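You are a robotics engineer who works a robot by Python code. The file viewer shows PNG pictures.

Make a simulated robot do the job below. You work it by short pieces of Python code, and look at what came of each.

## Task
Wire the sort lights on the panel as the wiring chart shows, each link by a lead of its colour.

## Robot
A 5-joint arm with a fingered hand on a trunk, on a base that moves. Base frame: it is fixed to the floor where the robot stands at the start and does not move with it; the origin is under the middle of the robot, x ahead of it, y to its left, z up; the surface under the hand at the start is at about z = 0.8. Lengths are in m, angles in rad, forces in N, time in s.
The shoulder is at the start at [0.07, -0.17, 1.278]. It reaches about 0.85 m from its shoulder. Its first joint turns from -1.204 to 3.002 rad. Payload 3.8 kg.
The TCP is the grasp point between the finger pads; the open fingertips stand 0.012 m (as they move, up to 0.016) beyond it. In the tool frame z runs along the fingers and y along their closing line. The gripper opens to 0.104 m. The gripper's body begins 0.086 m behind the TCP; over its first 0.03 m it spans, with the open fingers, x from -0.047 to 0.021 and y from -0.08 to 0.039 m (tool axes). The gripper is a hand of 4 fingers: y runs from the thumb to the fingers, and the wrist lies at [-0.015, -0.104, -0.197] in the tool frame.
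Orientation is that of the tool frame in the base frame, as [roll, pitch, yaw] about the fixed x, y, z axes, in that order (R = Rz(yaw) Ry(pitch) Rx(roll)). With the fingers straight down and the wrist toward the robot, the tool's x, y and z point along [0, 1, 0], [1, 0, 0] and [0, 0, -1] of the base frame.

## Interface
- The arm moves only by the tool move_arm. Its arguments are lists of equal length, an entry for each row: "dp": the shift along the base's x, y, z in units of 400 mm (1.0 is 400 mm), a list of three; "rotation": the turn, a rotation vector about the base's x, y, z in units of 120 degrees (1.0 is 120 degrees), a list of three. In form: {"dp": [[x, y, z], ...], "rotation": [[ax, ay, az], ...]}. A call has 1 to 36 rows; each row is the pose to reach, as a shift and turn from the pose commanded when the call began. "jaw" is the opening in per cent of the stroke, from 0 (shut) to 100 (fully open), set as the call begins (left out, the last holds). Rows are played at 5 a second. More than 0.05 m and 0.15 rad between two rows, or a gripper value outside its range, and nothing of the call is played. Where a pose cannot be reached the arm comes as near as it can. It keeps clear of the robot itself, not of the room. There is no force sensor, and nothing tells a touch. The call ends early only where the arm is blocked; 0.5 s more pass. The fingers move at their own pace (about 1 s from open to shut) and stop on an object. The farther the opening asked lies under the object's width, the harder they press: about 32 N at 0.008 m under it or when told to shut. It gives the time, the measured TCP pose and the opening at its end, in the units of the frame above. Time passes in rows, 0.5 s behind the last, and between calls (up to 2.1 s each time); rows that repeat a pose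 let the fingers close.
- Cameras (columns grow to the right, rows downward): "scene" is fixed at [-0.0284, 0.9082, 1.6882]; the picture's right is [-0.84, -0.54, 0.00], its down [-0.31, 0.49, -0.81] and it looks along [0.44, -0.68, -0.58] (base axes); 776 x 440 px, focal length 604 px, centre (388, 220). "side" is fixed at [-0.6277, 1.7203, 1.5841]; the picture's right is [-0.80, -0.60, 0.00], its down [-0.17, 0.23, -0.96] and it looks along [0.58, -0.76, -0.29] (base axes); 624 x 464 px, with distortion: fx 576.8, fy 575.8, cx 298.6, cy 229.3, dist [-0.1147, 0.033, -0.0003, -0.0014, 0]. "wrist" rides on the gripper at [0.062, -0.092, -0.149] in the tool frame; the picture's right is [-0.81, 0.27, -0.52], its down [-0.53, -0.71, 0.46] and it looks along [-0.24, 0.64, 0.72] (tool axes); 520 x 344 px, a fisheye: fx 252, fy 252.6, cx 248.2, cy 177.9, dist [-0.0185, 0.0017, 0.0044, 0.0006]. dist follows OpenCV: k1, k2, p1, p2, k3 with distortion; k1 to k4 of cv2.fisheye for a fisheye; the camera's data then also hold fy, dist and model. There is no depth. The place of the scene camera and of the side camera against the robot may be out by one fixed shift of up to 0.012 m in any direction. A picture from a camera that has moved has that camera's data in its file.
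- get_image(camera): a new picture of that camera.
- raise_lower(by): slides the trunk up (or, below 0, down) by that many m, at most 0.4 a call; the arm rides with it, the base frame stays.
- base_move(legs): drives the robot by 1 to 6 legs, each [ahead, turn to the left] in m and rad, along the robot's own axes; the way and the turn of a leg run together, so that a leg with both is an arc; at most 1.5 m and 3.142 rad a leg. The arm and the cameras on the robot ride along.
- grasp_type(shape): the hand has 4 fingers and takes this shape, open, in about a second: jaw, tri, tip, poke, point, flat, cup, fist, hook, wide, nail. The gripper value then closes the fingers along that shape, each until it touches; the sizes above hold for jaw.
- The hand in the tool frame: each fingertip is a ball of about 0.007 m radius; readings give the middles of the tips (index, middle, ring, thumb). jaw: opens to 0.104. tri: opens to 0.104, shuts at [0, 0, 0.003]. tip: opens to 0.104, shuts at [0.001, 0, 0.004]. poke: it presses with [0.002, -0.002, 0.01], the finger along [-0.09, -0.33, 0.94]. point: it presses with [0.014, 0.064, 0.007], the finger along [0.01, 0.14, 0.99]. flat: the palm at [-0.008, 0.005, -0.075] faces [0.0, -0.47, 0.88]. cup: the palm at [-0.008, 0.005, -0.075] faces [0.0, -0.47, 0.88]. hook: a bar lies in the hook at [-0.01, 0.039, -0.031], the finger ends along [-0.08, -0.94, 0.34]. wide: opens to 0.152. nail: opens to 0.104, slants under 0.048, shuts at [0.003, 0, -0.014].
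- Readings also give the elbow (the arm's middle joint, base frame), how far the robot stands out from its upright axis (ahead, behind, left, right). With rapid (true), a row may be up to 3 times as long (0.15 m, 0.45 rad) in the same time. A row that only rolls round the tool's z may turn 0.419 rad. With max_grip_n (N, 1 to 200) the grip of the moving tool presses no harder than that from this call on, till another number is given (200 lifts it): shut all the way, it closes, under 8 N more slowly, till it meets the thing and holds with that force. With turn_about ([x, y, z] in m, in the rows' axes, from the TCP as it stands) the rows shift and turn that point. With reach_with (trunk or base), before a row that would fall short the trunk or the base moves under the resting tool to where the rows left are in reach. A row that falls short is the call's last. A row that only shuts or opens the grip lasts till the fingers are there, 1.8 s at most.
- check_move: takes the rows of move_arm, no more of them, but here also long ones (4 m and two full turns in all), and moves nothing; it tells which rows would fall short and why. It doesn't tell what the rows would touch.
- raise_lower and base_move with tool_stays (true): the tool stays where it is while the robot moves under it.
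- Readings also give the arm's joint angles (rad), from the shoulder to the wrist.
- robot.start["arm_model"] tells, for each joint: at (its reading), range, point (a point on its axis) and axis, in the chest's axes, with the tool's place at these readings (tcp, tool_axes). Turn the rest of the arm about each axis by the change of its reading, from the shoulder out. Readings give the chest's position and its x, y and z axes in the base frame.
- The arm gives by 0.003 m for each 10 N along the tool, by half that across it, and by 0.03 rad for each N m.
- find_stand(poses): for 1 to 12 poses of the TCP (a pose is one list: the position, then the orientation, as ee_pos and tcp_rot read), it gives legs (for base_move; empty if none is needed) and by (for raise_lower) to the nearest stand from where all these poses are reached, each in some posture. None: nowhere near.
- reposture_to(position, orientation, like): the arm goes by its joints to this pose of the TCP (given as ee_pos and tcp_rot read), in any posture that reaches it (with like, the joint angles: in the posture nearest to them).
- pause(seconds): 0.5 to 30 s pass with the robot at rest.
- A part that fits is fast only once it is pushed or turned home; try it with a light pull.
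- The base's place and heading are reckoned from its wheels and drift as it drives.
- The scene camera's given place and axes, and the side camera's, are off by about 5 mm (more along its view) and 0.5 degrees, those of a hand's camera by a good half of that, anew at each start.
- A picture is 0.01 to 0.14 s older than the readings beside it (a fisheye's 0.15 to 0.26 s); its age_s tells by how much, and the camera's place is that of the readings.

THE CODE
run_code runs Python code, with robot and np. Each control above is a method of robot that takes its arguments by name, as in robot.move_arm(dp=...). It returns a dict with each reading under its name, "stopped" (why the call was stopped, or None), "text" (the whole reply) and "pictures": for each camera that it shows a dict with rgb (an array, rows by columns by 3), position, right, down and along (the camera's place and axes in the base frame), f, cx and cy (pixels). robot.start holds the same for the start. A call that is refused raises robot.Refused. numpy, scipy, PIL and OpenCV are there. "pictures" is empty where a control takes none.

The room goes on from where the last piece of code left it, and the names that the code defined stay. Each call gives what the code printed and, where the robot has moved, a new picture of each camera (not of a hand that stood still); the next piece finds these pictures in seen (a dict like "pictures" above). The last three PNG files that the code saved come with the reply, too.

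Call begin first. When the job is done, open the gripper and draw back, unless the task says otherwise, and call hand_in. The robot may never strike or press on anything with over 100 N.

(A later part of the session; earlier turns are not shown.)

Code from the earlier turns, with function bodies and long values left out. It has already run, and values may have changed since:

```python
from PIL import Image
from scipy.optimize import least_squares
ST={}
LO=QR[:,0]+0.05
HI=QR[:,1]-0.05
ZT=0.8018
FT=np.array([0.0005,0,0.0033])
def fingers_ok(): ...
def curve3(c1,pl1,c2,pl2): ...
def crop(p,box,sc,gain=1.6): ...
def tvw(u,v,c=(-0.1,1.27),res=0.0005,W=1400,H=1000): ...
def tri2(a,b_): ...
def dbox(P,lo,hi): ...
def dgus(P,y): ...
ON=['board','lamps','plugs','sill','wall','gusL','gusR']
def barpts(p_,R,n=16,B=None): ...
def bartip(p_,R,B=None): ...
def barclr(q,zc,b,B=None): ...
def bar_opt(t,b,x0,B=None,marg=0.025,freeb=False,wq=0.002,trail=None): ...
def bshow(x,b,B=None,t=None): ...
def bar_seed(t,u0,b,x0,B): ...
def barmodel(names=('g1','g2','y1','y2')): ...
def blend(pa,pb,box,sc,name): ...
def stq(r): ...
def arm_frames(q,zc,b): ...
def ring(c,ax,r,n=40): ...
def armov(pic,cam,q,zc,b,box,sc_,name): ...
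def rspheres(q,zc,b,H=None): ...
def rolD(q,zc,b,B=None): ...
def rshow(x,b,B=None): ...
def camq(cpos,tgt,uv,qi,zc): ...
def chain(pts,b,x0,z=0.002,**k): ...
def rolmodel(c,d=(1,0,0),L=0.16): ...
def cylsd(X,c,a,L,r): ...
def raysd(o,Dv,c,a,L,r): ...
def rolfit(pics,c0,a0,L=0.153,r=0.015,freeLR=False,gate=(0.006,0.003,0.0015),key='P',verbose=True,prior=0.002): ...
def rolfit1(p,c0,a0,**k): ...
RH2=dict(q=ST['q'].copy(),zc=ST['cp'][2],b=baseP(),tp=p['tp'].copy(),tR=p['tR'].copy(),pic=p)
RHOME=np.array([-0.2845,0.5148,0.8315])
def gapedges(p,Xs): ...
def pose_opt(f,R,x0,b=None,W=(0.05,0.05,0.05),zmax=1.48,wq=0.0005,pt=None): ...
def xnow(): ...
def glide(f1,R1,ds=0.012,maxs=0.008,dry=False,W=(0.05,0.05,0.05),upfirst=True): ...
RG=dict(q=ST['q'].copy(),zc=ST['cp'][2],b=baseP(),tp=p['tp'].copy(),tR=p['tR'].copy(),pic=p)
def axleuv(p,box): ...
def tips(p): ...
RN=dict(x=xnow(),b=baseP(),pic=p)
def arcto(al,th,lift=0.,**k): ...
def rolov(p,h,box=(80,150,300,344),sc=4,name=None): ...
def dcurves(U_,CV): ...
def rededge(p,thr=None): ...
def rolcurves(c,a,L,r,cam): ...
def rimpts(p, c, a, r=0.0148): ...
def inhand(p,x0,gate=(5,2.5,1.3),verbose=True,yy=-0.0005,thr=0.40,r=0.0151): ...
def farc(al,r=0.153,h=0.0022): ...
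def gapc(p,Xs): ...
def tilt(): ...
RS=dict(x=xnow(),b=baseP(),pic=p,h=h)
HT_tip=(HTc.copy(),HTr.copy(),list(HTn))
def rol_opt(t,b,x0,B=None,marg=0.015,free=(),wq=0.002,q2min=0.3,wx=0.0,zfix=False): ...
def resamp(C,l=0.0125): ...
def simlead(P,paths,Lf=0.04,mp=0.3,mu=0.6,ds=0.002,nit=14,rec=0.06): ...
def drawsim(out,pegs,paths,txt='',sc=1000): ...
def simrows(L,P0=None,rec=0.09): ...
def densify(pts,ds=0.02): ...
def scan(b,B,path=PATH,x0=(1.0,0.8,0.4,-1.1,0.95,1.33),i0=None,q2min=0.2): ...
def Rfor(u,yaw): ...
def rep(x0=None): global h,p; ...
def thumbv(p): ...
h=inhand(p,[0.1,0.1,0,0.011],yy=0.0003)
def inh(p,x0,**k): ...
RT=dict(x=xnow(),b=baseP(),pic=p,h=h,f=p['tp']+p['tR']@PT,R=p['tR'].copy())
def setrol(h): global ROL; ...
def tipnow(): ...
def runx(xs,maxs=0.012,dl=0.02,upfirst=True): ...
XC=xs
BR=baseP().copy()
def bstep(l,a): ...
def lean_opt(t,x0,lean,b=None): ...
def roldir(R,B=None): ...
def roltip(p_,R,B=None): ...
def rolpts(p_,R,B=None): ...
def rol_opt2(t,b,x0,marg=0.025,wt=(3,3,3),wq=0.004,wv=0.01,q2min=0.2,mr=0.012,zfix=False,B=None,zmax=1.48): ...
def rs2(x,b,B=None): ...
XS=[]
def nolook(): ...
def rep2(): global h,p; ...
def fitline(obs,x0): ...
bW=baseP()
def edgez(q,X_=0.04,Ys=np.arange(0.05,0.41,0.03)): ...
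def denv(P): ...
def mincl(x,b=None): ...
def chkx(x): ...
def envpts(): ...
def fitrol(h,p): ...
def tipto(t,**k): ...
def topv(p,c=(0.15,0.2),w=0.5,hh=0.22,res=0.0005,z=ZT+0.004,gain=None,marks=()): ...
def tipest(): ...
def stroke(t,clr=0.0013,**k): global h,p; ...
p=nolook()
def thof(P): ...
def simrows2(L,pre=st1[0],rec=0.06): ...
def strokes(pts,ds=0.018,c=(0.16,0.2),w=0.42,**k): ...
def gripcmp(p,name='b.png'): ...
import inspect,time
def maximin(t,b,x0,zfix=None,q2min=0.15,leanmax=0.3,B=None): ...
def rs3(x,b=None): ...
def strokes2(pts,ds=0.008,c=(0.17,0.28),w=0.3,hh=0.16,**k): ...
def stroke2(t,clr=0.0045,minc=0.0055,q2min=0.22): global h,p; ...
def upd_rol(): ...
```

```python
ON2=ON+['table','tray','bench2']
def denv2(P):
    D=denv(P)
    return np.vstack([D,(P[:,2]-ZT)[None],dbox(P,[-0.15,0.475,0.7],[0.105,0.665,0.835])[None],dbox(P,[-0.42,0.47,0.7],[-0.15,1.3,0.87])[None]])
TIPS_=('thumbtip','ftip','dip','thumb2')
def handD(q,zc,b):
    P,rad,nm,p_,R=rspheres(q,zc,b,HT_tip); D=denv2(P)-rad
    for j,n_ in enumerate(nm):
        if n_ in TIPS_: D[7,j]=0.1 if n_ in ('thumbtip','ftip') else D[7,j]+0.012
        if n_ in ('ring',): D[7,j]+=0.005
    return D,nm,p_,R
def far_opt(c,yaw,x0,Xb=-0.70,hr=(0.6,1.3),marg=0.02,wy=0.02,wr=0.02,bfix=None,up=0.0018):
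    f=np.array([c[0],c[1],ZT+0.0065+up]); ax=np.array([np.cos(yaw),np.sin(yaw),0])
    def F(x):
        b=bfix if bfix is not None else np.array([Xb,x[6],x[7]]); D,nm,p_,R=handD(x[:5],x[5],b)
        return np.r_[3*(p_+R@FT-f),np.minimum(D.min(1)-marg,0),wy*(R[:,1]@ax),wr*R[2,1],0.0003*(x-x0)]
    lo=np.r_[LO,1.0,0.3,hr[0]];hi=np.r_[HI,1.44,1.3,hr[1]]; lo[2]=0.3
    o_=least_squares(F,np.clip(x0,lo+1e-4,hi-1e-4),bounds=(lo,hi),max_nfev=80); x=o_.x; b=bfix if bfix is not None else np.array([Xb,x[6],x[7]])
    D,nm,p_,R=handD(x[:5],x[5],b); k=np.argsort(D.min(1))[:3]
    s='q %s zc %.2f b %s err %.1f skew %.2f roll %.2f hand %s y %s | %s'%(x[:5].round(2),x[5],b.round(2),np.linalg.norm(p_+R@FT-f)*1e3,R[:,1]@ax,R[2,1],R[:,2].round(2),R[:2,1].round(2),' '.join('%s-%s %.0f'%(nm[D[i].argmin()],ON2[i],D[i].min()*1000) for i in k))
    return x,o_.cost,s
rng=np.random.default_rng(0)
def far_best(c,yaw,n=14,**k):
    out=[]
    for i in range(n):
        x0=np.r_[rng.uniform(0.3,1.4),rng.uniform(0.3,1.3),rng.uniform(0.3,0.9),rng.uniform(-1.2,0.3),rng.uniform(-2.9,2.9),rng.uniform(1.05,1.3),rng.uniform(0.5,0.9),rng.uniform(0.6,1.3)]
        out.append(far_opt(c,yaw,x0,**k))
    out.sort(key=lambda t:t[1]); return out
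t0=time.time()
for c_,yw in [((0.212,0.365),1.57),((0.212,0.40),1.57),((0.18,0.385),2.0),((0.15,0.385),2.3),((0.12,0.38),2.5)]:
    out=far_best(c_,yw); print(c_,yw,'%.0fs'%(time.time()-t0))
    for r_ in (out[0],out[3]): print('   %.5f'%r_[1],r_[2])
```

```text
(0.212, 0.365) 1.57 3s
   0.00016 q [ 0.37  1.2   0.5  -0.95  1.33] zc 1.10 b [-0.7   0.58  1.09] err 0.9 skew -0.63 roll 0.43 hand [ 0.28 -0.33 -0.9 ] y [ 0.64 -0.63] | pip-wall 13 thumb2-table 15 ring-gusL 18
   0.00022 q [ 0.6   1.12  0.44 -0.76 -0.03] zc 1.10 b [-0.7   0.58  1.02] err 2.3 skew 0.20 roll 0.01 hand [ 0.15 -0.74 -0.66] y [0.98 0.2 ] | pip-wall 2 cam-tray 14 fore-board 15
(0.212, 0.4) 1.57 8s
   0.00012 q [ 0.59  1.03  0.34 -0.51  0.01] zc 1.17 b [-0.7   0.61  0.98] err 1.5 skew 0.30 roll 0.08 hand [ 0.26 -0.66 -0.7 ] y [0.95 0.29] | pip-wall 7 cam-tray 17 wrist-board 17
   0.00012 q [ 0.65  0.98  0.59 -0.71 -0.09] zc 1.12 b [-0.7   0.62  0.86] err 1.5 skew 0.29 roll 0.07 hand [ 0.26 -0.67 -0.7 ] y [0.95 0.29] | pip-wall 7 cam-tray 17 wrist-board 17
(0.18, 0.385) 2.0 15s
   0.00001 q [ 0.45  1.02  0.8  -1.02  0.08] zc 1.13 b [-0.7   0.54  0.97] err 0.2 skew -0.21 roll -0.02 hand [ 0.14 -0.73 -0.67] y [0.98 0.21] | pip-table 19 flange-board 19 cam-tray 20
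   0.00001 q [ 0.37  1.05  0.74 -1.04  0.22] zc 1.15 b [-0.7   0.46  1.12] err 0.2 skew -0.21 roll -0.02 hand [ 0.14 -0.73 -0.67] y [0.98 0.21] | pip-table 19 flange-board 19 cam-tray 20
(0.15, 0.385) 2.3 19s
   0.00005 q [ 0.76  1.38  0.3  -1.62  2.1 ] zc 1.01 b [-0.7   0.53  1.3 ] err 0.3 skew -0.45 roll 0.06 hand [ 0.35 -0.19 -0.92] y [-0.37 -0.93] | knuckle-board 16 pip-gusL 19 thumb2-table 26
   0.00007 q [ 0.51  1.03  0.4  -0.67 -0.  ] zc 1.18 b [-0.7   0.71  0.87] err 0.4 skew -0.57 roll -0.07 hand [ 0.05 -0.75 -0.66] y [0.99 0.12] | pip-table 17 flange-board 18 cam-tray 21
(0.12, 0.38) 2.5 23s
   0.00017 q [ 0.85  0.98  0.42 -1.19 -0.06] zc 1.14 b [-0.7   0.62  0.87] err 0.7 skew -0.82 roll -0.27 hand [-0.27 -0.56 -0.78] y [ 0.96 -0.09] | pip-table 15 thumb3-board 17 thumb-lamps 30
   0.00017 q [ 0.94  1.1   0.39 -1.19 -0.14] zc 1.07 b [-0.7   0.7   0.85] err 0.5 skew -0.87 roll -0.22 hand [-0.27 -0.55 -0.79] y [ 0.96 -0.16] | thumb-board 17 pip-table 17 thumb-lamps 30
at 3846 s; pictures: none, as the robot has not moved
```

```python
def cpush(pts,ds=0.005,clr=0.0130,c=(0.18,0.37)):
    ims=[]
    try:
      for t in densify([tipest()[:2]]+list(pts),ds)[1:]:
        stroke2(t,clr=clr); ims.append(topv(p,c=c,w=0.3,hh=0.16,marks=[h['tw']],z=ZT+0.008))
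        if tilt()[0]<0.00005: clr+=0.0006
        if h['x'][3]<0.0065 or tilt()[0]<-0.00035 or tilt()[0]>0.0008 or h['x'][0]<-0.2: print('STOP'); break
    except Exception as e: print('EXC',e)
    ims=ims[-8:]
    if len(ims)%2: ims.append(ims[0]*0)
    if ims: Image.fromarray(np.vstack([np.hstack(ims[i:i+2]) for i in range(0,len(ims),2)])).save('a.png')
stroke2((0.214,0.340),clr=0.017); upd_rol(); stroke2((0.2155,0.341),clr=0.0132); upd_rol()
cpush([(0.2165,0.352),(0.216,0.376)],clr=0.0132)
```

```text
tip [0.2138 0.3402 0.8189] seen [0.214  0.3394 0.8177] ax [0.08 0.14] pitch -0.080 side -0.014 top 9.0 tilt [ 0.3 -0.6] zc 1.342 q2 0.56 fore-board 12
tip [0.2154 0.3411 0.8152] seen [0.2156 0.3413 0.8147] ax [0.08 0.16] pitch -0.081 side -0.014 top 9.4 tilt [ 0.3 -0.6] zc 1.342 q2 0.50 fore-board 10
tip [0.216  0.3462 0.8152] seen [0.2159 0.3459 0.814 ] ax [0.08 0.16] pitch -0.086 side -0.012 top 8.8 tilt [ 0.3 -0.6] zc 1.342 q2 0.48 cam-sill 10
tip [0.2163 0.3507 0.8154] seen [0.2155 0.3486 0.8141] ax [0.08 0.16] pitch -0.098 side -0.007 top 9.0 tilt [ 0.3 -0.6] zc 1.342 q2 0.50 cam-sill 11
tip [0.2164 0.356  0.8154] seen [0.2153 0.3531 0.8135] ax [0.07 0.15] pitch -0.105 side -0.004 top 8.7 tilt [ 0.3 -0.6] zc 1.342 q2 0.50 fore-board 11
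tip [0.2162 0.3611 0.8153] seen [0.2141 0.3562 0.813 ] ax [0.07 0.15] pitch -0.121 side 0.002 top 8.7 tilt [ 0.3 -0.6] zc 1.342 q2 0.48 fore-board 11
tip [0.2162 0.3661 0.8156] seen [0.2136 0.3598 0.813 ] ax [0.06 0.15] pitch -0.130 side 0.007 top 8.6 tilt [ 0.3 -0.6] zc 1.342 q2 0.47 cam-sill 11
tip [0.2162 0.3709 0.8154] seen [0.2128 0.3603 0.8125] ax [0.06 0.12] pitch -0.154 side 0.024 top 9.0 tilt [-0.1 -0.3] zc 1.342 q2 0.48 fore-board 10
tip [0.2159 0.3763 0.8157] seen [0.2126 0.3684 0.8132] ax [0.06 0.15] pitch -0.143 side 0.012 top 9.1 tilt [ 0.1 -0.4] zc 1.342 q2 0.47 cam-sill 11
at 3858 s; pictures: scene, wrist, side, a.png
```

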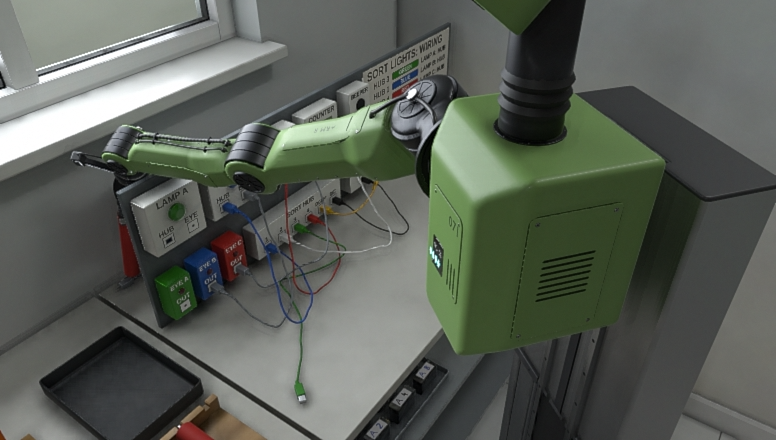

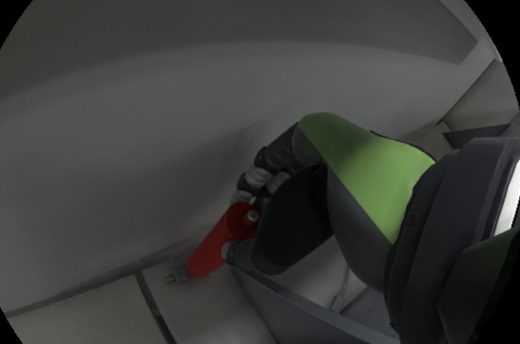

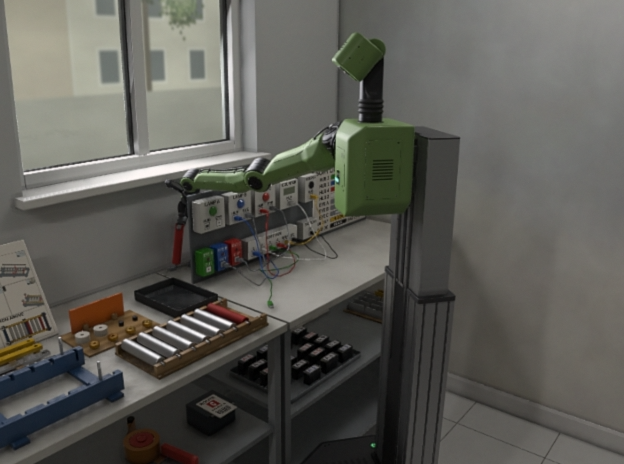

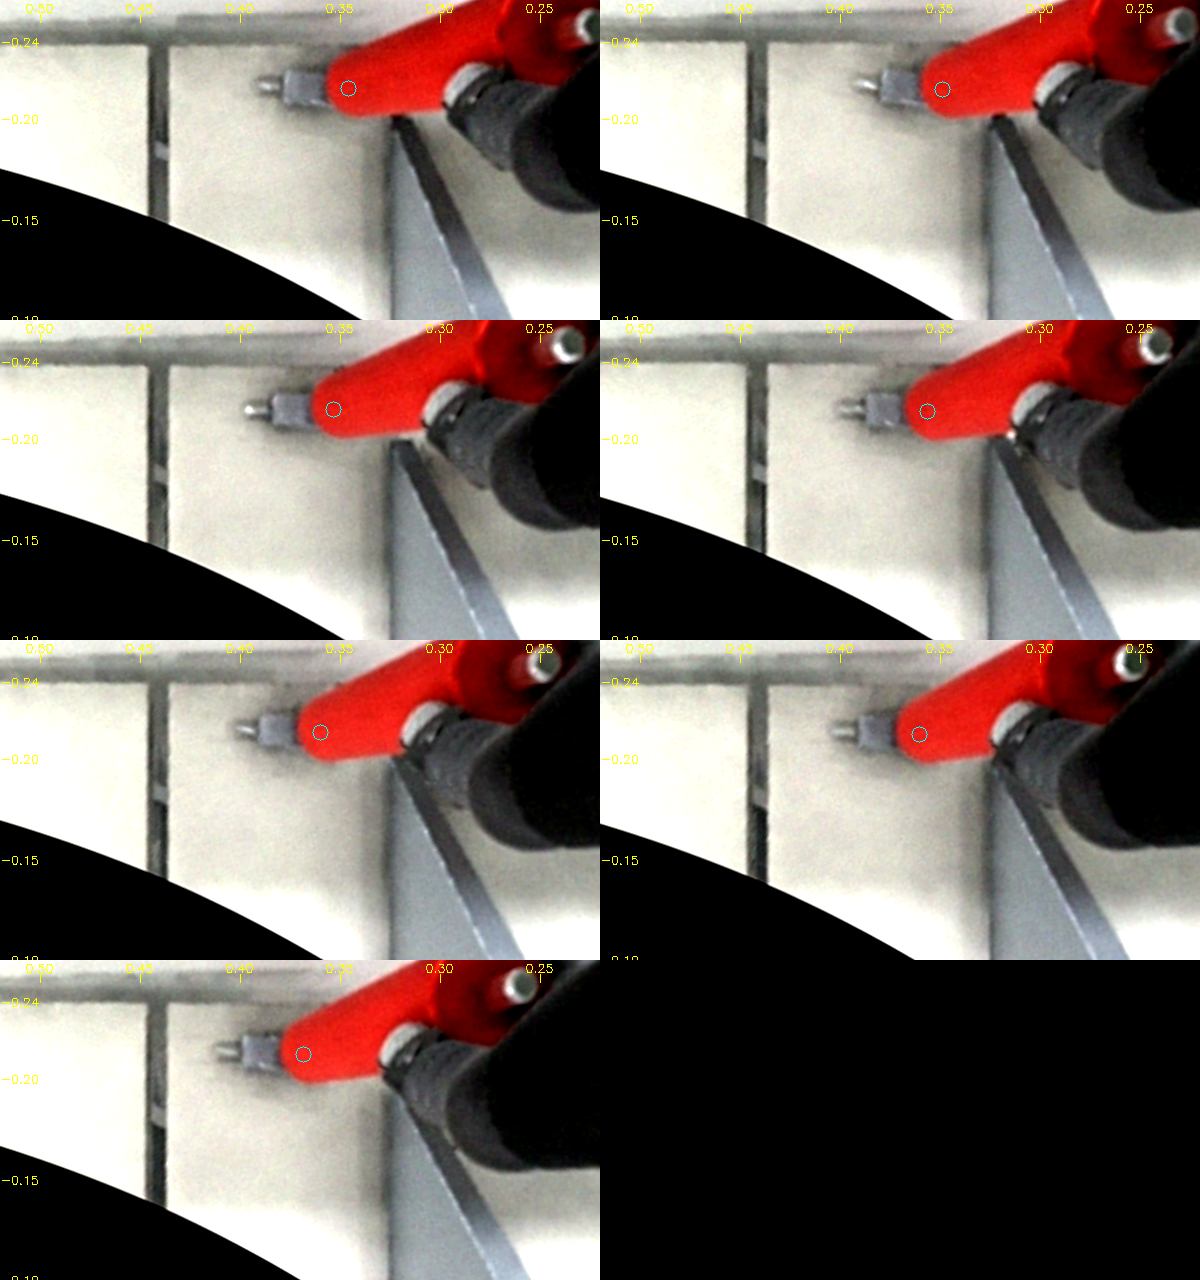

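```python
cpush([(0.2145,0.388)],ds=0.004,clr=0.0144,c=(0.18,0.39))
stroke2((0.2135,0.382),clr=0.0155); stroke2((0.2135,0.378),clr=0.020); stroke2((0.2135,0.366),clr=0.022); upd_rol()
Image.fromarray(topv(p,c=(0.16,0.36),w=0.30,hh=0.2,res=0.0003,marks=[h['tw']],z=ZT+0.008)).save('b.png')
print(ST['r']['grip_width'], np.array(ST['r']['fingertips'])*1000)
```

```text
tip [0.2153 0.3802 0.8164] seen [0.2152 0.3787 0.8149] ax [0.08 0.19] pitch -0.098 side -0.006 top 8.8 tilt [ 0.3 -0.6] zc 1.342 q2 0.48 fore-board 11
tip [0.2149 0.3844 0.816 ] seen [0.2141 0.3823 0.8141] ax [0.07 0.2 ] pitch -0.104 side -0.005 top 8.6 tilt [ 0.3 -0.6] zc 1.342 q2 0.47 fore-board 10
tip [0.2147 0.388  0.8167] seen [0.2141 0.3852 0.8142] ax [0.07 0.19] pitch -0.106 side -0.000 top 8.2 tilt [ 0.3 -0.6] zc 1.342 q2 0.46 pip-wall 11
tip [0.2137 0.3818 0.8173] seen [0.2136 0.3801 0.8154] ax [0.08 0.19] pitch -0.097 side -0.004 top 8.4 tilt [ 0.3 -0.6] zc 1.342 q2 0.50 fore-board 12
tip [0.2136 0.3781 0.8225] seen [0.2146 0.3771 0.8209] ax [0.09 0.18] pitch -0.089 side -0.003 top 8.6 tilt [ 0.3 -0.6] zc 1.342 q2 0.56 cam-sill 13
tip [0.2134 0.3658 0.824 ] seen [0.2142 0.3643 0.8224] ax [0.1  0.16] pitch -0.090 side -0.003 top 8.5 tilt [ 0.3 -0.6] zc 1.342 q2 0.63 fore-board 15
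0.0219 [[  9.   15.8   3.9]
 [ -9.2  17.2   4. ]
 [-24.9  -4.6 -66.5]
 [ -0.5 -23.2   2.8]]
at 3867 s; pictures: scene, wrist, side, a.png, b.png
```

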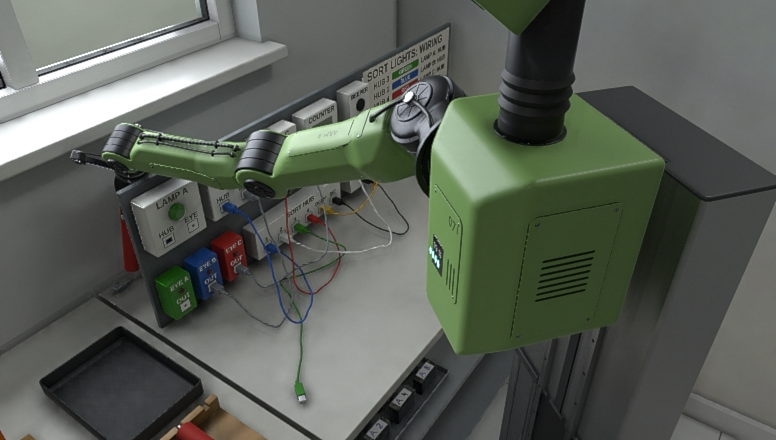

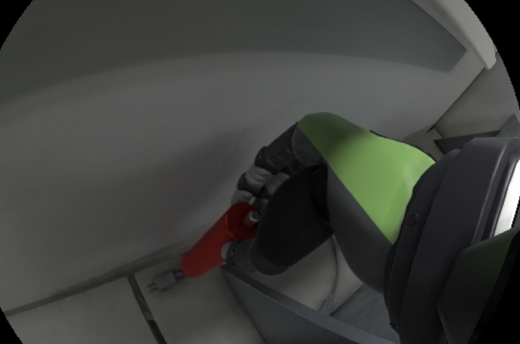

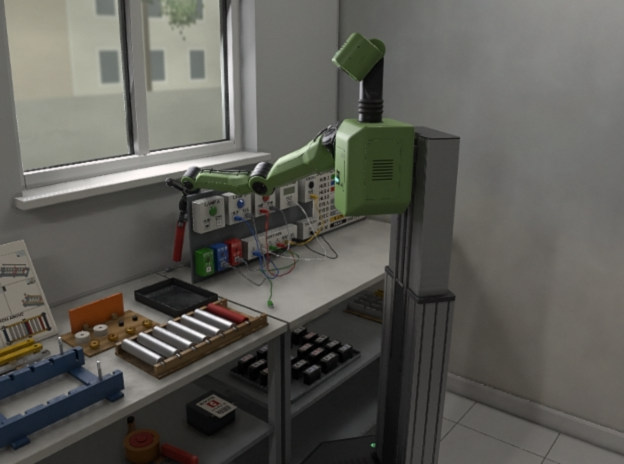

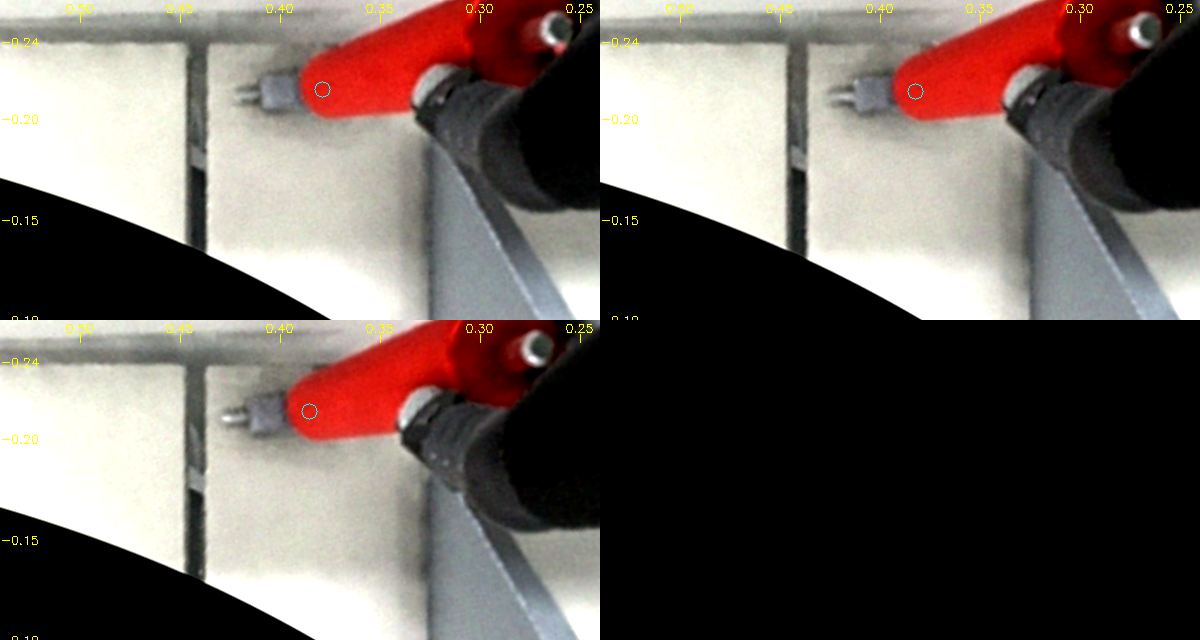

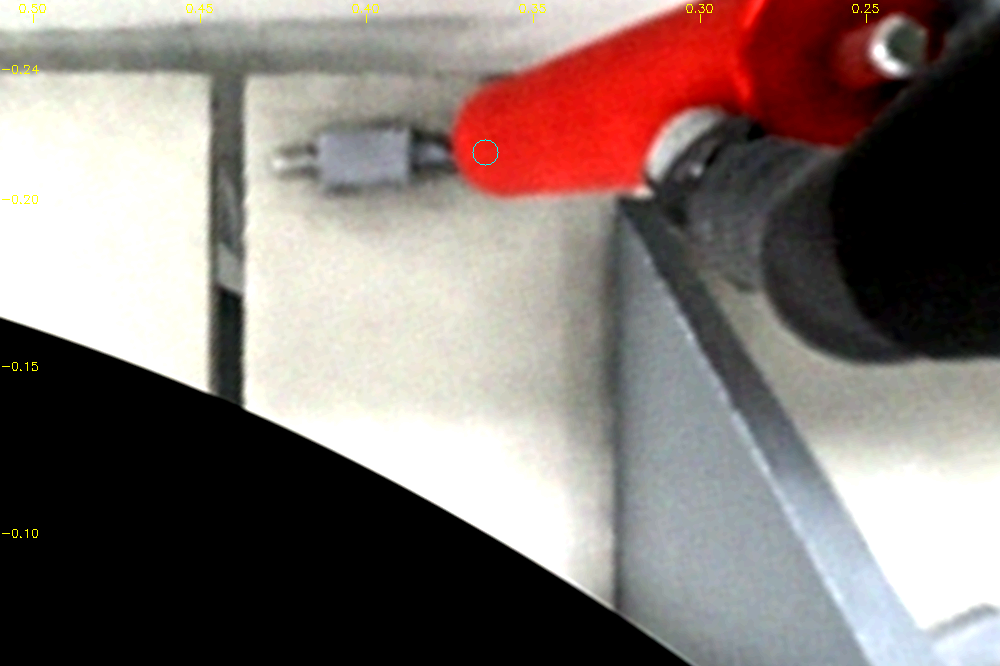

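```python
stroke2((0.222,0.376),clr=0.020); stroke2((0.2275,0.386),clr=0.017); upd_rol(); stroke2((0.2275,0.389),clr=0.010); upd_rol()
strokes2([(0.215,0.390),(0.200,0.389)],0.007,clr=0.0095,c=(0.17,0.39))
```

```text
tip [0.2218 0.3763 0.8218] seen [0.221  0.3752 0.8199] ax [0.1  0.18] pitch -0.114 side 0.000 top 8.4 tilt [ 0.3 -0.6] zc 1.342 q2 0.56 fore-board 12
tip [0.2278 0.3861 0.8191] seen [0.2267 0.3847 0.8175] ax [0.11 0.21] pitch -0.123 side 0.002 top 8.9 tilt [ 0.3 -0.6] zc 1.342 q2 0.49 pip-wall 9
tip [0.2272 0.3893 0.812 ] seen [0.2268 0.389  0.8099] ax [0.1  0.23] pitch -0.132 side 0.004 top 8.0 tilt [ 0.3 -0.6] zc 1.342 q2 0.36 fore-board 6
tip [0.2198 0.3895 0.8118] seen [0.2203 0.3905 0.8107] ax [0.08 0.22] pitch -0.123 side 0.002 top 8.7 tilt [ 0.3 -0.6] zc 1.342 q2 0.37 cam-sill 8
tip [0.2131 0.3896 0.8113] seen [0.2137 0.3903 0.8096] ax [0.06 0.2 ] pitch -0.117 side 0.004 top 8.2 tilt [ 0.3 -0.6] zc 1.342 q2 0.41 fore-board 9
tip [0.2064 0.3898 0.8116] seen [0.2072 0.3903 0.8101] ax [0.04 0.19] pitch -0.111 side 0.005 top 8.4 tilt [ 0.3 -0.6] zc 1.342 q2 0.38 cam-sill 11
tip [0.2001 0.3887 0.8118] seen [0.2008 0.3889 0.81  ] ax [0.03 0.17] pitch -0.107 side 0.006 top 8.2 tilt [ 0.3 -0.6] zc 1.341 q2 0.43 pip-wall 14
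at 3877 s; pictures: scene, wrist, side, a.png
```

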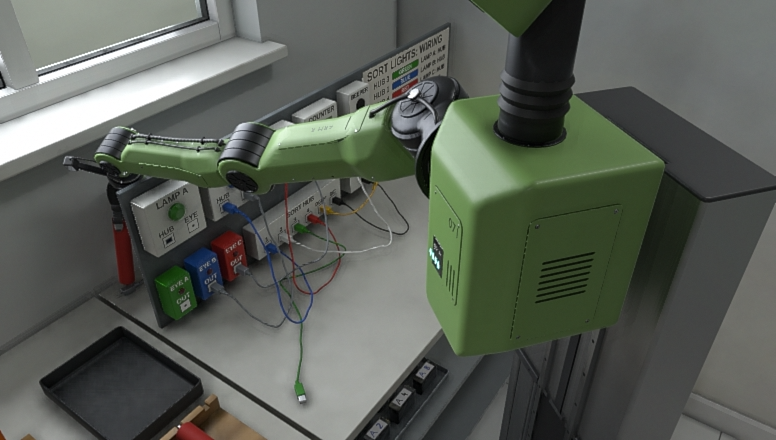

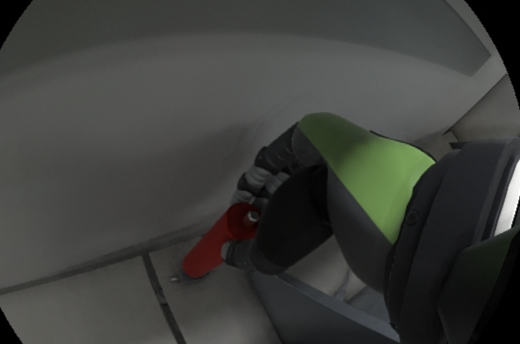

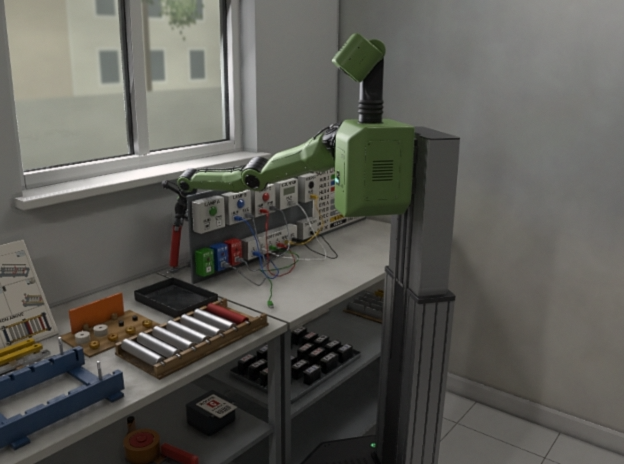

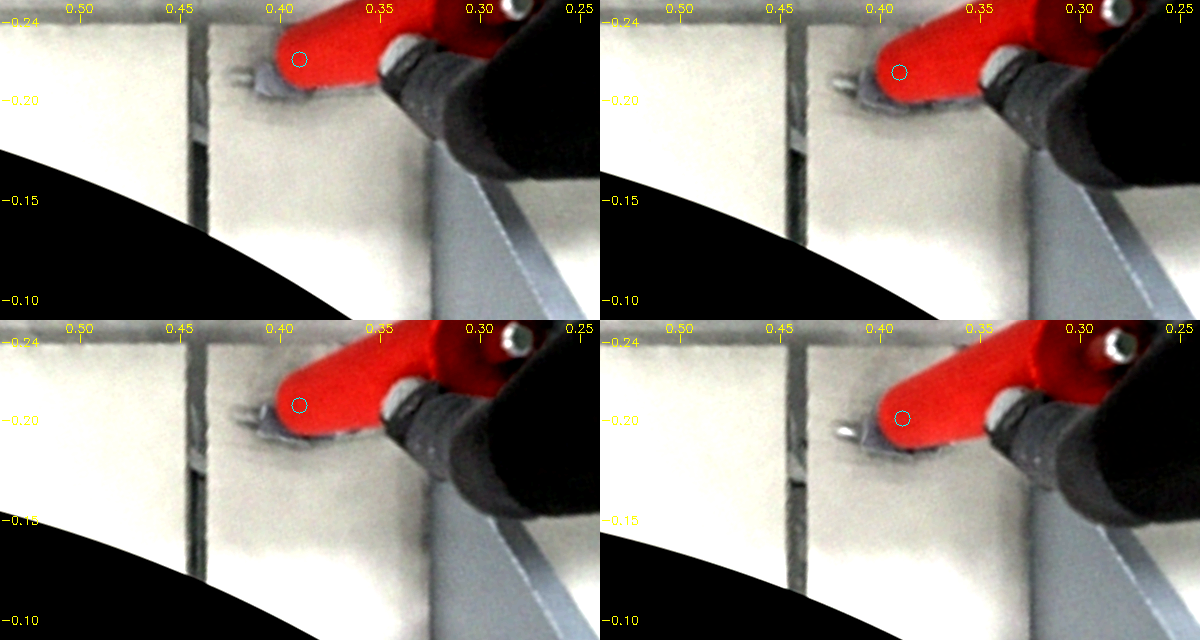

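```python
strokes2([(0.193,0.392),(0.181,0.392)],0.005,clr=0.0095,c=(0.16,0.39))
stroke2((0.186,0.388),clr=0.0105); stroke2((0.190,0.380),clr=0.019); stroke2((0.190,0.362),clr=0.024); upd_rol()
Image.fromarray(topv(p,c=(0.16,0.36),w=0.30,hh=0.2,res=0.0003,marks=[h['tw']],z=ZT+0.008)).save('b.png')
```

```text
tip [0.1955 0.3907 0.8116] seen [0.1966 0.3912 0.8098] ax [0.02 0.17] pitch -0.099 side 0.008 top 8.2 tilt [ 0.3 -0.6] zc 1.341 q2 0.44 fore-board 16
tip [0.1906 0.392  0.8116] seen [0.1915 0.3924 0.8103] ax [0.   0.16] pitch -0.096 side 0.006 top 8.7 tilt [ 0.3 -0.6] zc 1.341 q2 0.44 fore-board 17
tip [0.186  0.3919 0.8115] seen [0.1869 0.3927 0.8104] ax [-0.02  0.15] pitch -0.093 side 0.005 top 8.8 tilt [ 0.3 -0.6] zc 1.341 q2 0.43 pip-wall 18
tip [0.1812 0.3919 0.8115] seen [0.1822 0.3924 0.8095] ax [-0.03  0.14] pitch -0.090 side 0.008 top 8.0 tilt [ 0.3 -0.6] zc 1.341 q2 0.43 fore-board 19
tip [0.186  0.3878 0.8125] seen [0.1865 0.3875 0.8108] ax [-0.02  0.14] pitch -0.099 side 0.008 top 8.3 tilt [ 0.3 -0.6] zc 1.341 q2 0.43 cam-sill 18
tip [0.1898 0.3797 0.8215] seen [0.1877 0.3781 0.8198] ax [0.   0.12] pitch -0.114 side 0.001 top 8.5 tilt [ 0.3 -0.6] zc 1.341 q2 0.59 cam-sill 21
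tip [0.1899 0.3621 0.8267] seen [0.1875 0.3603 0.825 ] ax [0.01 0.09] pitch -0.112 side -0.001 top 8.5 tilt [ 0.3 -0.6] zc 1.341 q2 0.65 pip-wall 22
at 3888 s; pictures: scene, wrist, side, a.png, b.png
```

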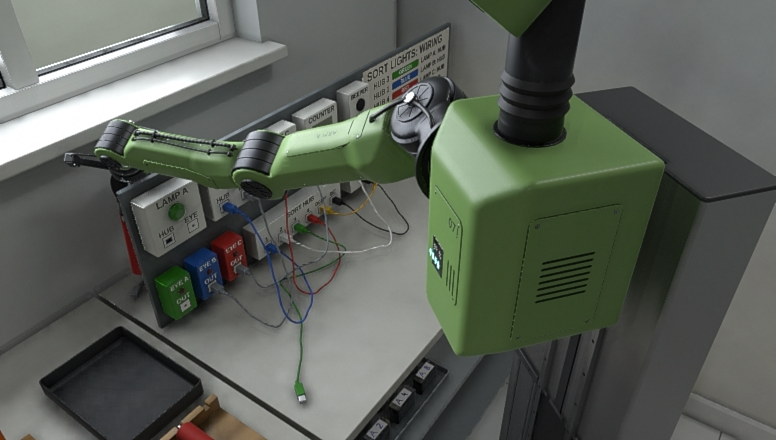

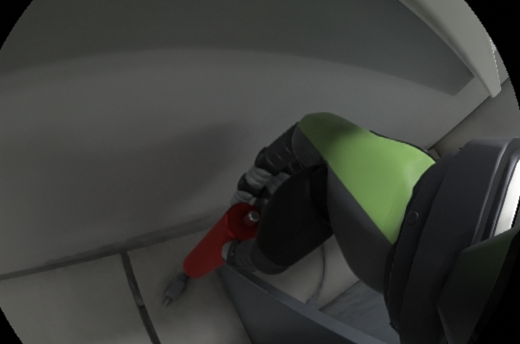

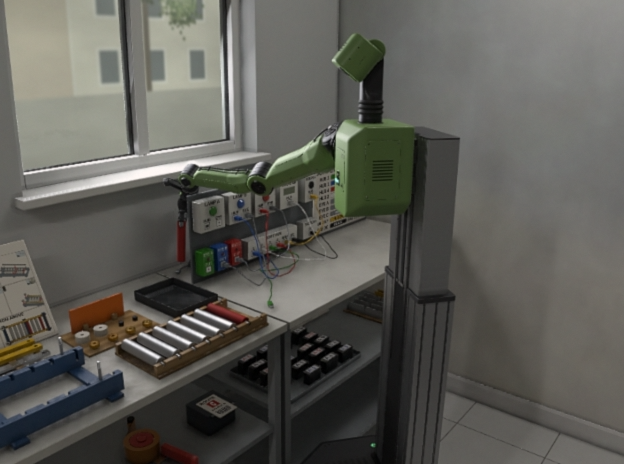

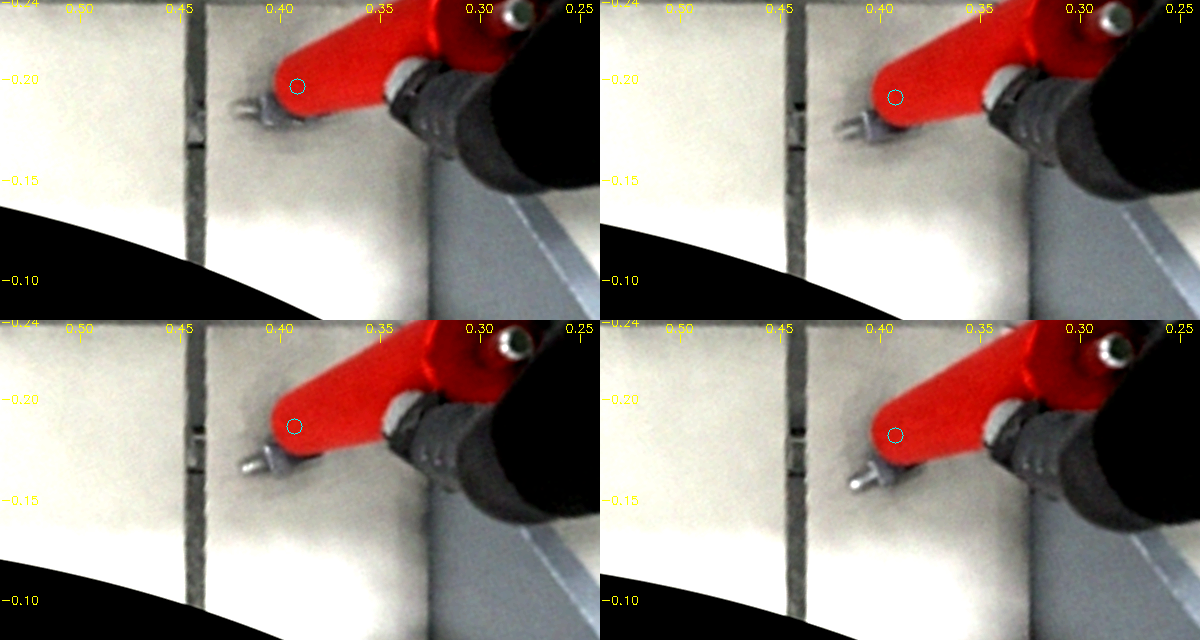

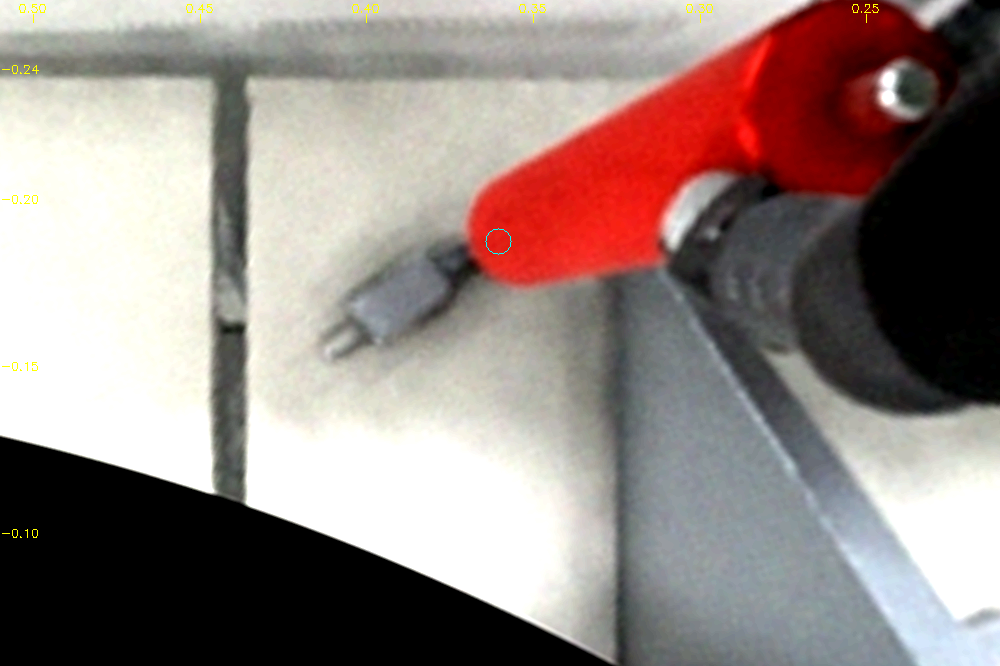

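```python
for c_,yw in [((0.170,0.390),2.15),((0.165,0.392),1.85),((0.17,0.41),2.1),((0.15,0.42),2.2)]:
    out=far_best(c_,yw,n=16,marg=0.017,wy=0.03); print(c_,yw)
    for r_ in (out[0],out[2],out[5]): print('   %.5f'%r_[1],r_[2])
```

```text
(0.17, 0.39) 2.15
   0.00004 q [ 0.53  0.97  0.31 -0.57 -0.1 ] zc 1.23 b [-0.7   0.6   0.98] err 0.4 skew -0.24 roll -0.13 hand [ 0.17 -0.74 -0.65] y [0.94 0.33] | pip-table 14 flange-board 15 cam-tray 27
   0.00004 q [ 0.41  0.96  0.55 -0.78  0.03] zc 1.22 b [-0.7   0.53  1.04] err 0.4 skew -0.24 roll -0.13 hand [ 0.17 -0.74 -0.66] y [0.94 0.33] | pip-table 14 flange-board 15 cam-tray 27
   0.00004 q [ 0.73  0.88  0.5  -0.72 -0.4 ] zc 1.16 b [-0.7   0.68  0.73] err 0.4 skew -0.24 roll -0.13 hand [ 0.17 -0.74 -0.65] y [0.93 0.33] | pip-table 14 flange-board 15 cam-tray 27
(0.165, 0.392) 1.85
   0.00000 q [ 0.62  0.94  0.67 -0.79 -0.23] zc 1.13 b [-0.7   0.71  0.72] err 0.0 skew -0.03 roll -0.04 hand [ 0.16 -0.74 -0.65] y [0.97 0.25] | flange-board 17 pip-table 17 cam-tray 17
   0.00000 q [ 0.46  0.97  0.75 -0.86 -0.04] zc 1.15 b [-0.7   0.65  0.83] err 0.0 skew -0.03 roll -0.04 hand [ 0.16 -0.74 -0.65] y [0.97 0.25] | flange-board 17 pip-table 17 cam-tray 17
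   0.00000 q [ 0.84  0.92  0.51 -0.72 -0.45] zc 1.09 b [-0.7   0.77  0.63] err 0.0 skew -0.03 roll -0.04 hand [ 0.16 -0.74 -0.65] y [0.97 0.25] | flange-board 17 pip-table 17 cam-tray 17
(0.17, 0.41) 2.1
   0.00001 q [ 0.85  0.78  0.35 -0.46 -0.56] zc 1.17 b [-0.7   0.74  0.6 ] err 0.2 skew -0.10 roll -0.06 hand [ 0.28 -0.71 -0.64] y [0.91 0.42] | pip-table 16 flange-board 16 cam-tray 17
   0.00001 q [ 0.35  0.93  0.81 -0.79 -0.03] zc 1.19 b [-0.7   0.58  0.91] err 0.2 skew -0.10 roll -0.06 hand [ 0.28 -0.71 -0.64] y [0.91 0.42] | pip-table 16 flange-board 16 cam-tray 17
   0.00001 q [ 0.52  0.91  0.39 -0.43 -0.19] zc 1.23 b [-0.7   0.67  0.85] err 0.2 skew -0.10 roll -0.06 hand [ 0.28 -0.71 -0.64] y [0.91 0.42] | pip-table 16 flange-board 16 cam-tray 17
(0.15, 0.42) 2.2
   0.00002 q [ 0.51  0.79  0.68 -0.79 -0.17] zc 1.25 b [-0.7   0.54  0.88] err 0.3 skew -0.15 roll -0.15 hand [ 0.22 -0.67 -0.71] y [0.88 0.45] | thumb3-board 15 pip-table 16 thumb3-tray 25
   0.00002 q [ 0.6   0.75  0.62 -0.72 -0.3 ] zc 1.24 b [-0.7   0.59  0.77] err 0.2 skew -0.16 roll -0.15 hand [ 0.22 -0.67 -0.71] y [0.88 0.45] | thumb3-board 15 pip-table 16 thumb3-tray 25
   0.00002 q [ 0.59  0.76  0.57 -0.68 -0.28] zc 1.25 b [-0.7   0.59  0.79] err 0.2 skew -0.16 roll -0.15 hand [ 0.22 -0.67 -0.71] y [0.88 0.45] | thumb3-board 15 pip-table 16 thumb3-tray 25
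at 3888 s; pictures: none, as the robot has not moved
```

```python
PLd2=(0.170,0.390,2.15)
print(rs3(xnow()))
print('XS'); [print(rs3(x_)) for x_ in XS[:3]]
print('XC',len(XC)); [print(np.round(x_,3)) for x_ in XC]
print(BR,RT,RS,RN,RG,RH2,RHOME,sep='\n')
wp=[(0.1875,0.36,0.826),(0.17,0.385,0.855),(0.15,0.44,0.885),(0.135,0.50,0.90),(0.10,0.55,0.905),(0.02,0.57,0.91),(-0.10,0.54,0.92),(-0.20,0.47,0.92),(-0.245,0.40,0.92)]
T_=densify(wp,0.02); x_=xnow(); XO=[]
for t in T_[1:]:
    x_=rol_opt2(t,bW,x_,marg=0.035,wt=(1,1,1),wq=0.006,wv=0.02,q2min=0.45,mr=0.025); XO.append(x_); print(rs2(x_,bW))
```

```text
61), 'b': array([-0.8536,  0.7995,  0.3846]), 'tp': array([-0.283 ,  0.5142,  0.8277]), 'tR': array([[ 0.978 ,  0.004 ,  0.2083],
       [ 0.0035, -0.9999,  0.0021],
       [ 0.2084, -0.0014, -0.9781]]), 'pic': {'position': array([0.5387, 0.6736, 0.9842]), 'right': array([-0.8804, -0.3317,  0.3389]), 'down': array([-0.4718,  0.6849, -0.5552]), 'along': array([-0.048 , -0.6487, -0.7595]), 'f': 252.0, 'cx': 248.2, 'cy': 177.9, 'fy': 252.6, 'dist': array([-0.0185,  0.0017,  0.0044,  0.0006]), 'model': 'fisheye', 'age_s': 0.168, 'rgb': array([[[1, 1, 1],
        [1, 0, 1],
        [0, 0, 0],
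        ...,
        [0, 0, 0],
        [2, 0, 1],
        [1, 0, 0]],

       [[0, 0, 0],
        [0, 0, 0],
        [0, 0, 0],
        ...,
        [0, 0, 0],
        [1, 0, 0],
        [3, 2, 2]],

       [[0, 0, 0],
        [0, 0, 0],
        [0, 0, 0],
        ...,
        [0, 0, 0],
        [0, 0, 0],
        [1, 1, 0]],

       ...,

       [[0, 0, 0],
        [1, 1, 0],
        [0, 0, 0],
        ...,
        [0, 0, 0],
        [1, 1, 1],
        [0, 0, 0]],

       [[1, 1, 1],
        [1, 1, 0],
        [1, 0, 0],
        ...,
        [1, 1, 1],
        [1, 1, 1],
        [0, 0, 0]],

       [[0, 0, 0],
        [1, 0, 0],
        [0, 0, 0],
        ...,
        [0, 1, 1],
        [0, 0, 0],
        [0, 0, 0]]], shape=(344, 520, 3), dtype=uint8), 'tag': '', 'cam': 'wrist', 'st': {'stopped': None, 'text': 'time_s: 3294.5\nee_pos: [0.5146, 0.5808, 0.8271]\ntcp_rot: [-3.142, -0.21, 0.063]\ngrip_width: 0.0233\nshape: jaw\nfingertips: [[0.0057, 0.019, 0.0036], [-0.011, 0.018, 0.0035], [-0.0281, 0.0191, 0.0], [0.0002, -0.0188, 0.0031]]\njoint angles: [0.117, 0.681, 0.0, 1.798, 0.0, -1.958, 1.923]\nelbow: [0.211, 0.5389, 0.9556]\ntrunk travel left (down, up): [-0.667, 0.273]\nrobot x, y, heading: [-0.071, 0.8341, 0.442]\nstands out: [0.505, 0.272, 0.309, 0.529]\nchest position: [-0.0714, 0.8314, 1.2161]\nchest axes: [[0.9033, 0.4291, -0.0005], [-0.4291, 0.9033, -0.0002], [0.0003, 0.0004, 1.0]]', 'time_s': 3294.5, 'ee_pos': [0.5146, 0.5808, 0.8271], 'tcp_rot': [-3.142, -0.21, 0.063], 'grip_width': 0.0233, 'shape': 'jaw', 'fingertips': [[0.0057, 0.019, 0.0036], [-0.011, 0.018, 0.0035], [-0.0281, 0.0191, 0.0], [0.0002, -0.0188, 0.0031]], 'joint angles': [0.117, 0.681, 0.0, 1.798, 0.0, -1.958, 1.923], 'elbow': [0.211, 0.5389, 0.9556], 'trunk travel left (down, up)': [-0.667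, 0.273], 'robot x, y, heading': [-0.071, 0.8341, 0.442], 'stands out': [0.505, 0.272, 0.309, 0.529], 'chest position': [-0.0714, 0.8314, 1.2161], 'chest axes': [[0.9033, 0.4291, -0.0005], [-0.4291, 0.9033, -0.0002], [0.0003, 0.0004, 1.0]]}, 'seg': 88, 'g': array([[1.    , 0.6667, 0.    , ..., 0.    , 1.    , 0.3333],
       [0.    , 0.    , 0.    , ..., 0.    , 0.3333, 2.3333],
       [0.    , 0.    , 0.    , ..., 0.    , 0.    , 0.6667],
       ...,
       [0.    , 0.6667, 0.    , ..., 0.    , 1.    , 0.    ],
       [1.    , 0.6667, 0.3333, ..., 1.    , 1.    , 0.    ],
       [0.    , 0.3333, 0.    , ..., 0.6667, 0.    , 0.    ]], shape=(344, 520), dtype=float32), 'P': {'f': 252.0, 'fy': 252.6, 'cx': 248.2, 'cy': 177.9, 'dist': array([-0.0185,  0.0017,  0.0044,  0.0006]), 'model': 'fisheye', 'position': array([-0.257 ,  0.6067,  0.9863]), 'right': array([-0.8977, -0.2844,  0.3361]), 'down': array([-0.4324,  0.7141, -0.5504]), 'along': array([-0.0834, -0.6394, -0.7644])}, 'ok': False, 'tp': array([-0.283 ,  0.5142,  0.8277]), 'tR': array([[ 0.978 ,  0.004 ,  0.2083],
       [ 0.0035, -0.9999,  0.0021],
       [ 0.2084, -0.0014, -0.9781]])}}
[-0.2845  0.5148  0.8315]
q [ 0.83  0.71  0.56 -1.14  1.22] zc 1.391 tip [0.175 0.372 0.842] ax [-0.02  0.09] | flange-board 27 palm-sill 28 | rol-gusL 32
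q [ 0.84  0.69  0.45 -1.05  1.31] zc 1.432 tip [0.17  0.383 0.853] ax [-0.02  0.14] | flange-board 27 palm-sill 28 | rol-gusL 42
q [ 0.83  0.67  0.45 -1.1   1.49] zc 1.450 tip [0.164 0.399 0.865] ax [-0.   0.2] | flange-board 28 back-sill 31 | rol-gusL 55
q [ 0.84  0.66  0.51 -1.22  1.6 ] zc 1.445 tip [0.158 0.415 0.873] ax [0.01 0.23] | back-sill 32 flange-board 33 | rol-gusL 68
q [ 0.83  0.66  0.64 -1.38  1.66] zc 1.422 tip [0.153 0.431 0.88 ] ax [0.01 0.24] | back-sill 34 palm0-board 35 | rol-gusL 81
q [ 0.81  0.65  0.78 -1.45  1.59] zc 1.406 tip [0.148 0.449 0.887] ax [0.   0.23] | back-sill 33 palm-board 33 | rol-board 79
q [ 0.83  0.64  0.83 -1.51  1.55] zc 1.387 tip [0.143 0.467 0.892] ax [-0.01  0.23] | palm-board 33 back-sill 34 | rol-board 76
q [ 0.87  0.63  0.83 -1.54  1.55] zc 1.376 tip [0.138 0.486 0.896] ax [-0.02  0.26] | palm-board 34 knuckle-sill 34 | rol-board 75
q [ 0.91  0.61  0.81 -1.56  1.54] zc 1.372 tip [0.132 0.503 0.9  ] ax [-0.04  0.27] | knuckle-sill 34 palm-board 34 | rol-board 75
q [ 0.75  0.57  1.08 -1.44  1.15] zc 1.382 tip [0.121 0.519 0.902] ax [-0.01  0.12] | knuckle-sill 35 palm-board 38 | rol-board 82
q [ 0.74  0.53  1.12 -1.4   0.94] zc 1.384 tip [0.11  0.535 0.904] ax [-0.    0.06] | knuckle-sill 43 palm-board 56 | rol-board 95
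q [ 0.74  0.5   1.14 -1.39  0.83] zc 1.388 tip [0.098 0.55  0.905] ax [-0.    0.03] | knuckle-sill 54 palm-board 71 | rol-board 107
q [ 0.7   0.47  1.17 -1.39  0.79] zc 1.406 tip [0.079 0.555 0.906] ax [-0.01  0.01] | knuckle-sill 70 back-board 78 | rol-board 110
q [ 0.64  0.45  1.23 -1.38  0.78] zc 1.424 tip [0.061 0.56  0.907] ax [-0.02 -0.  ] | back-board 81 knuckle-sill 88 | rol-board 113
q [ 0.59  0.43  1.28 -1.37  0.77] zc 1.442 tip [0.042 0.565 0.909] ax [-0.02 -0.  ] | knuckle-board 83 knuckle-lamps 100 | rol-board 117
q [ 0.53  0.41  1.33 -1.36  0.76] zc 1.458 tip [0.023 0.569 0.91 ] ax [-0.01 -0.  ] | knuckle-board 87 knuckle-lamps 102 | rol-board 123
q [ 0.46  0.4   1.39 -1.34  0.76] zc 1.478 tip [0.004 0.566 0.911] ax [-0.02 -0.01] | knuckle-board 86 knuckle-lamps 100 | rol-board 123
q [ 0.41  0.39  1.48 -1.38  0.77] zc 1.480 tip [-0.015  0.561  0.913] ax [-0.01 -0.01] | knuckle-board 85 knuckle-lamps 98 | rol-board 125
q [ 0.35  0.39  1.58 -1.42  0.78] zc 1.480 tip [-0.034  0.557  0.914] ax [-0.01 -0.01] | knuckle-board 88 knuckle-lamps 94 | rol-lamps 125
q [ 0.3   0.39  1.66 -1.45  0.78] zc 1.480 tip [-0.053  0.552  0.916] ax [-0.01 -0.01] | knuckle-lamps 92 knuckle-board 93 | rol-lamps 127
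q [ 0.25  0.38  1.75 -1.48  0.79] zc 1.480 tip [-0.072  0.547  0.918] ax [-0.01 -0.01] | ring2-lamps 93 ring2-board 101 | rol-lamps 131
q [ 0.21  0.38  1.83 -1.51  0.79] zc 1.480 tip [-0.091  0.542  0.919] ax [-0.01 -0.01] | ring2-lamps 96 ring2-board 110 | rol-lamps 137
q [ 0.16  0.38  1.9  -1.53  0.79] zc 1.480 tip [-0.108  0.534  0.92 ] ax [-0.01 -0.01] | ring2-lamps 99 ring2-board 118 | rol-lamps 142
q [ 0.1   0.38  1.97 -1.55  0.81] zc 1.480 tip [-0.124  0.523  0.92 ] ax [-0.01 -0.01] | ring2-lamps 102 ring2-board 126 | rol-lamps 146
q [ 0.05  0.39  2.04 -1.57  0.82] zc 1.480 tip [-0.14   0.512  0.92 ] ax [-0.01 -0.01] | ring2-lamps 107 ring2-board 136 | rol-lamps 152
q [-0.01  0.4   2.11 -1.58  0.84] zc 1.480 tip [-0.156  0.501  0.92 ] ax [-0.01 -0.01] | ring2-lamps 115 ring2-board 147 | rol-lamps 160
q [-0.06  0.41  2.17 -1.59  0.85] zc 1.480 tip [-0.172  0.49   0.92 ] ax [-0.01 -0.01] | ring2-lamps 125 ring2-board 160 | rol-lamps 170
q [-0.12  0.42  2.23 -1.59  0.87] zc 1.480 tip [-0.188  0.478  0.92 ] ax [-0.01 -0.01] | ring2-lamps 137 ring2-board 174 | rol-lamps 181
q [-0.18  0.43  2.28 -1.59  0.89] zc 1.480 tip [-0.203  0.466  0.92 ] ax [-0.01 -0.01] | ring2-lamps 149 ring-plugs 173 | rol-plugs 185
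q [-0.24  0.46  2.33 -1.59  0.92] zc 1.480 tip [-0.213  0.449  0.92 ] ax [-0.   -0.02] | ring2-lamps 158 ring-plugs 167 | rol-plugs 178
q [-0.31  0.49  2.38 -1.58  0.97] zc 1.480 tip [-0.224  0.433  0.92 ] ax [-0.   -0.02] | ring2-plugs 162 ring2-lamps 169 | rol-plugs 173
q [-0.37  0.53  2.42 -1.57  1.02] zc 1.480 tip [-0.234  0.416  0.92 ] ax [-0.01 -0.03] | ring2-plugs 158 ring2-lamps 179 | rol-plugs 170
q [-0.44  0.58  2.46 -1.56  1.08] zc 1.480 tip [-0.245  0.4    0.92 ] ax [-0.01 -0.03] | ring2-plugs 156 ring2-lamps 189 | rol-plugs 169
at 3888 s; pictures: none, as the robot has not moved
```

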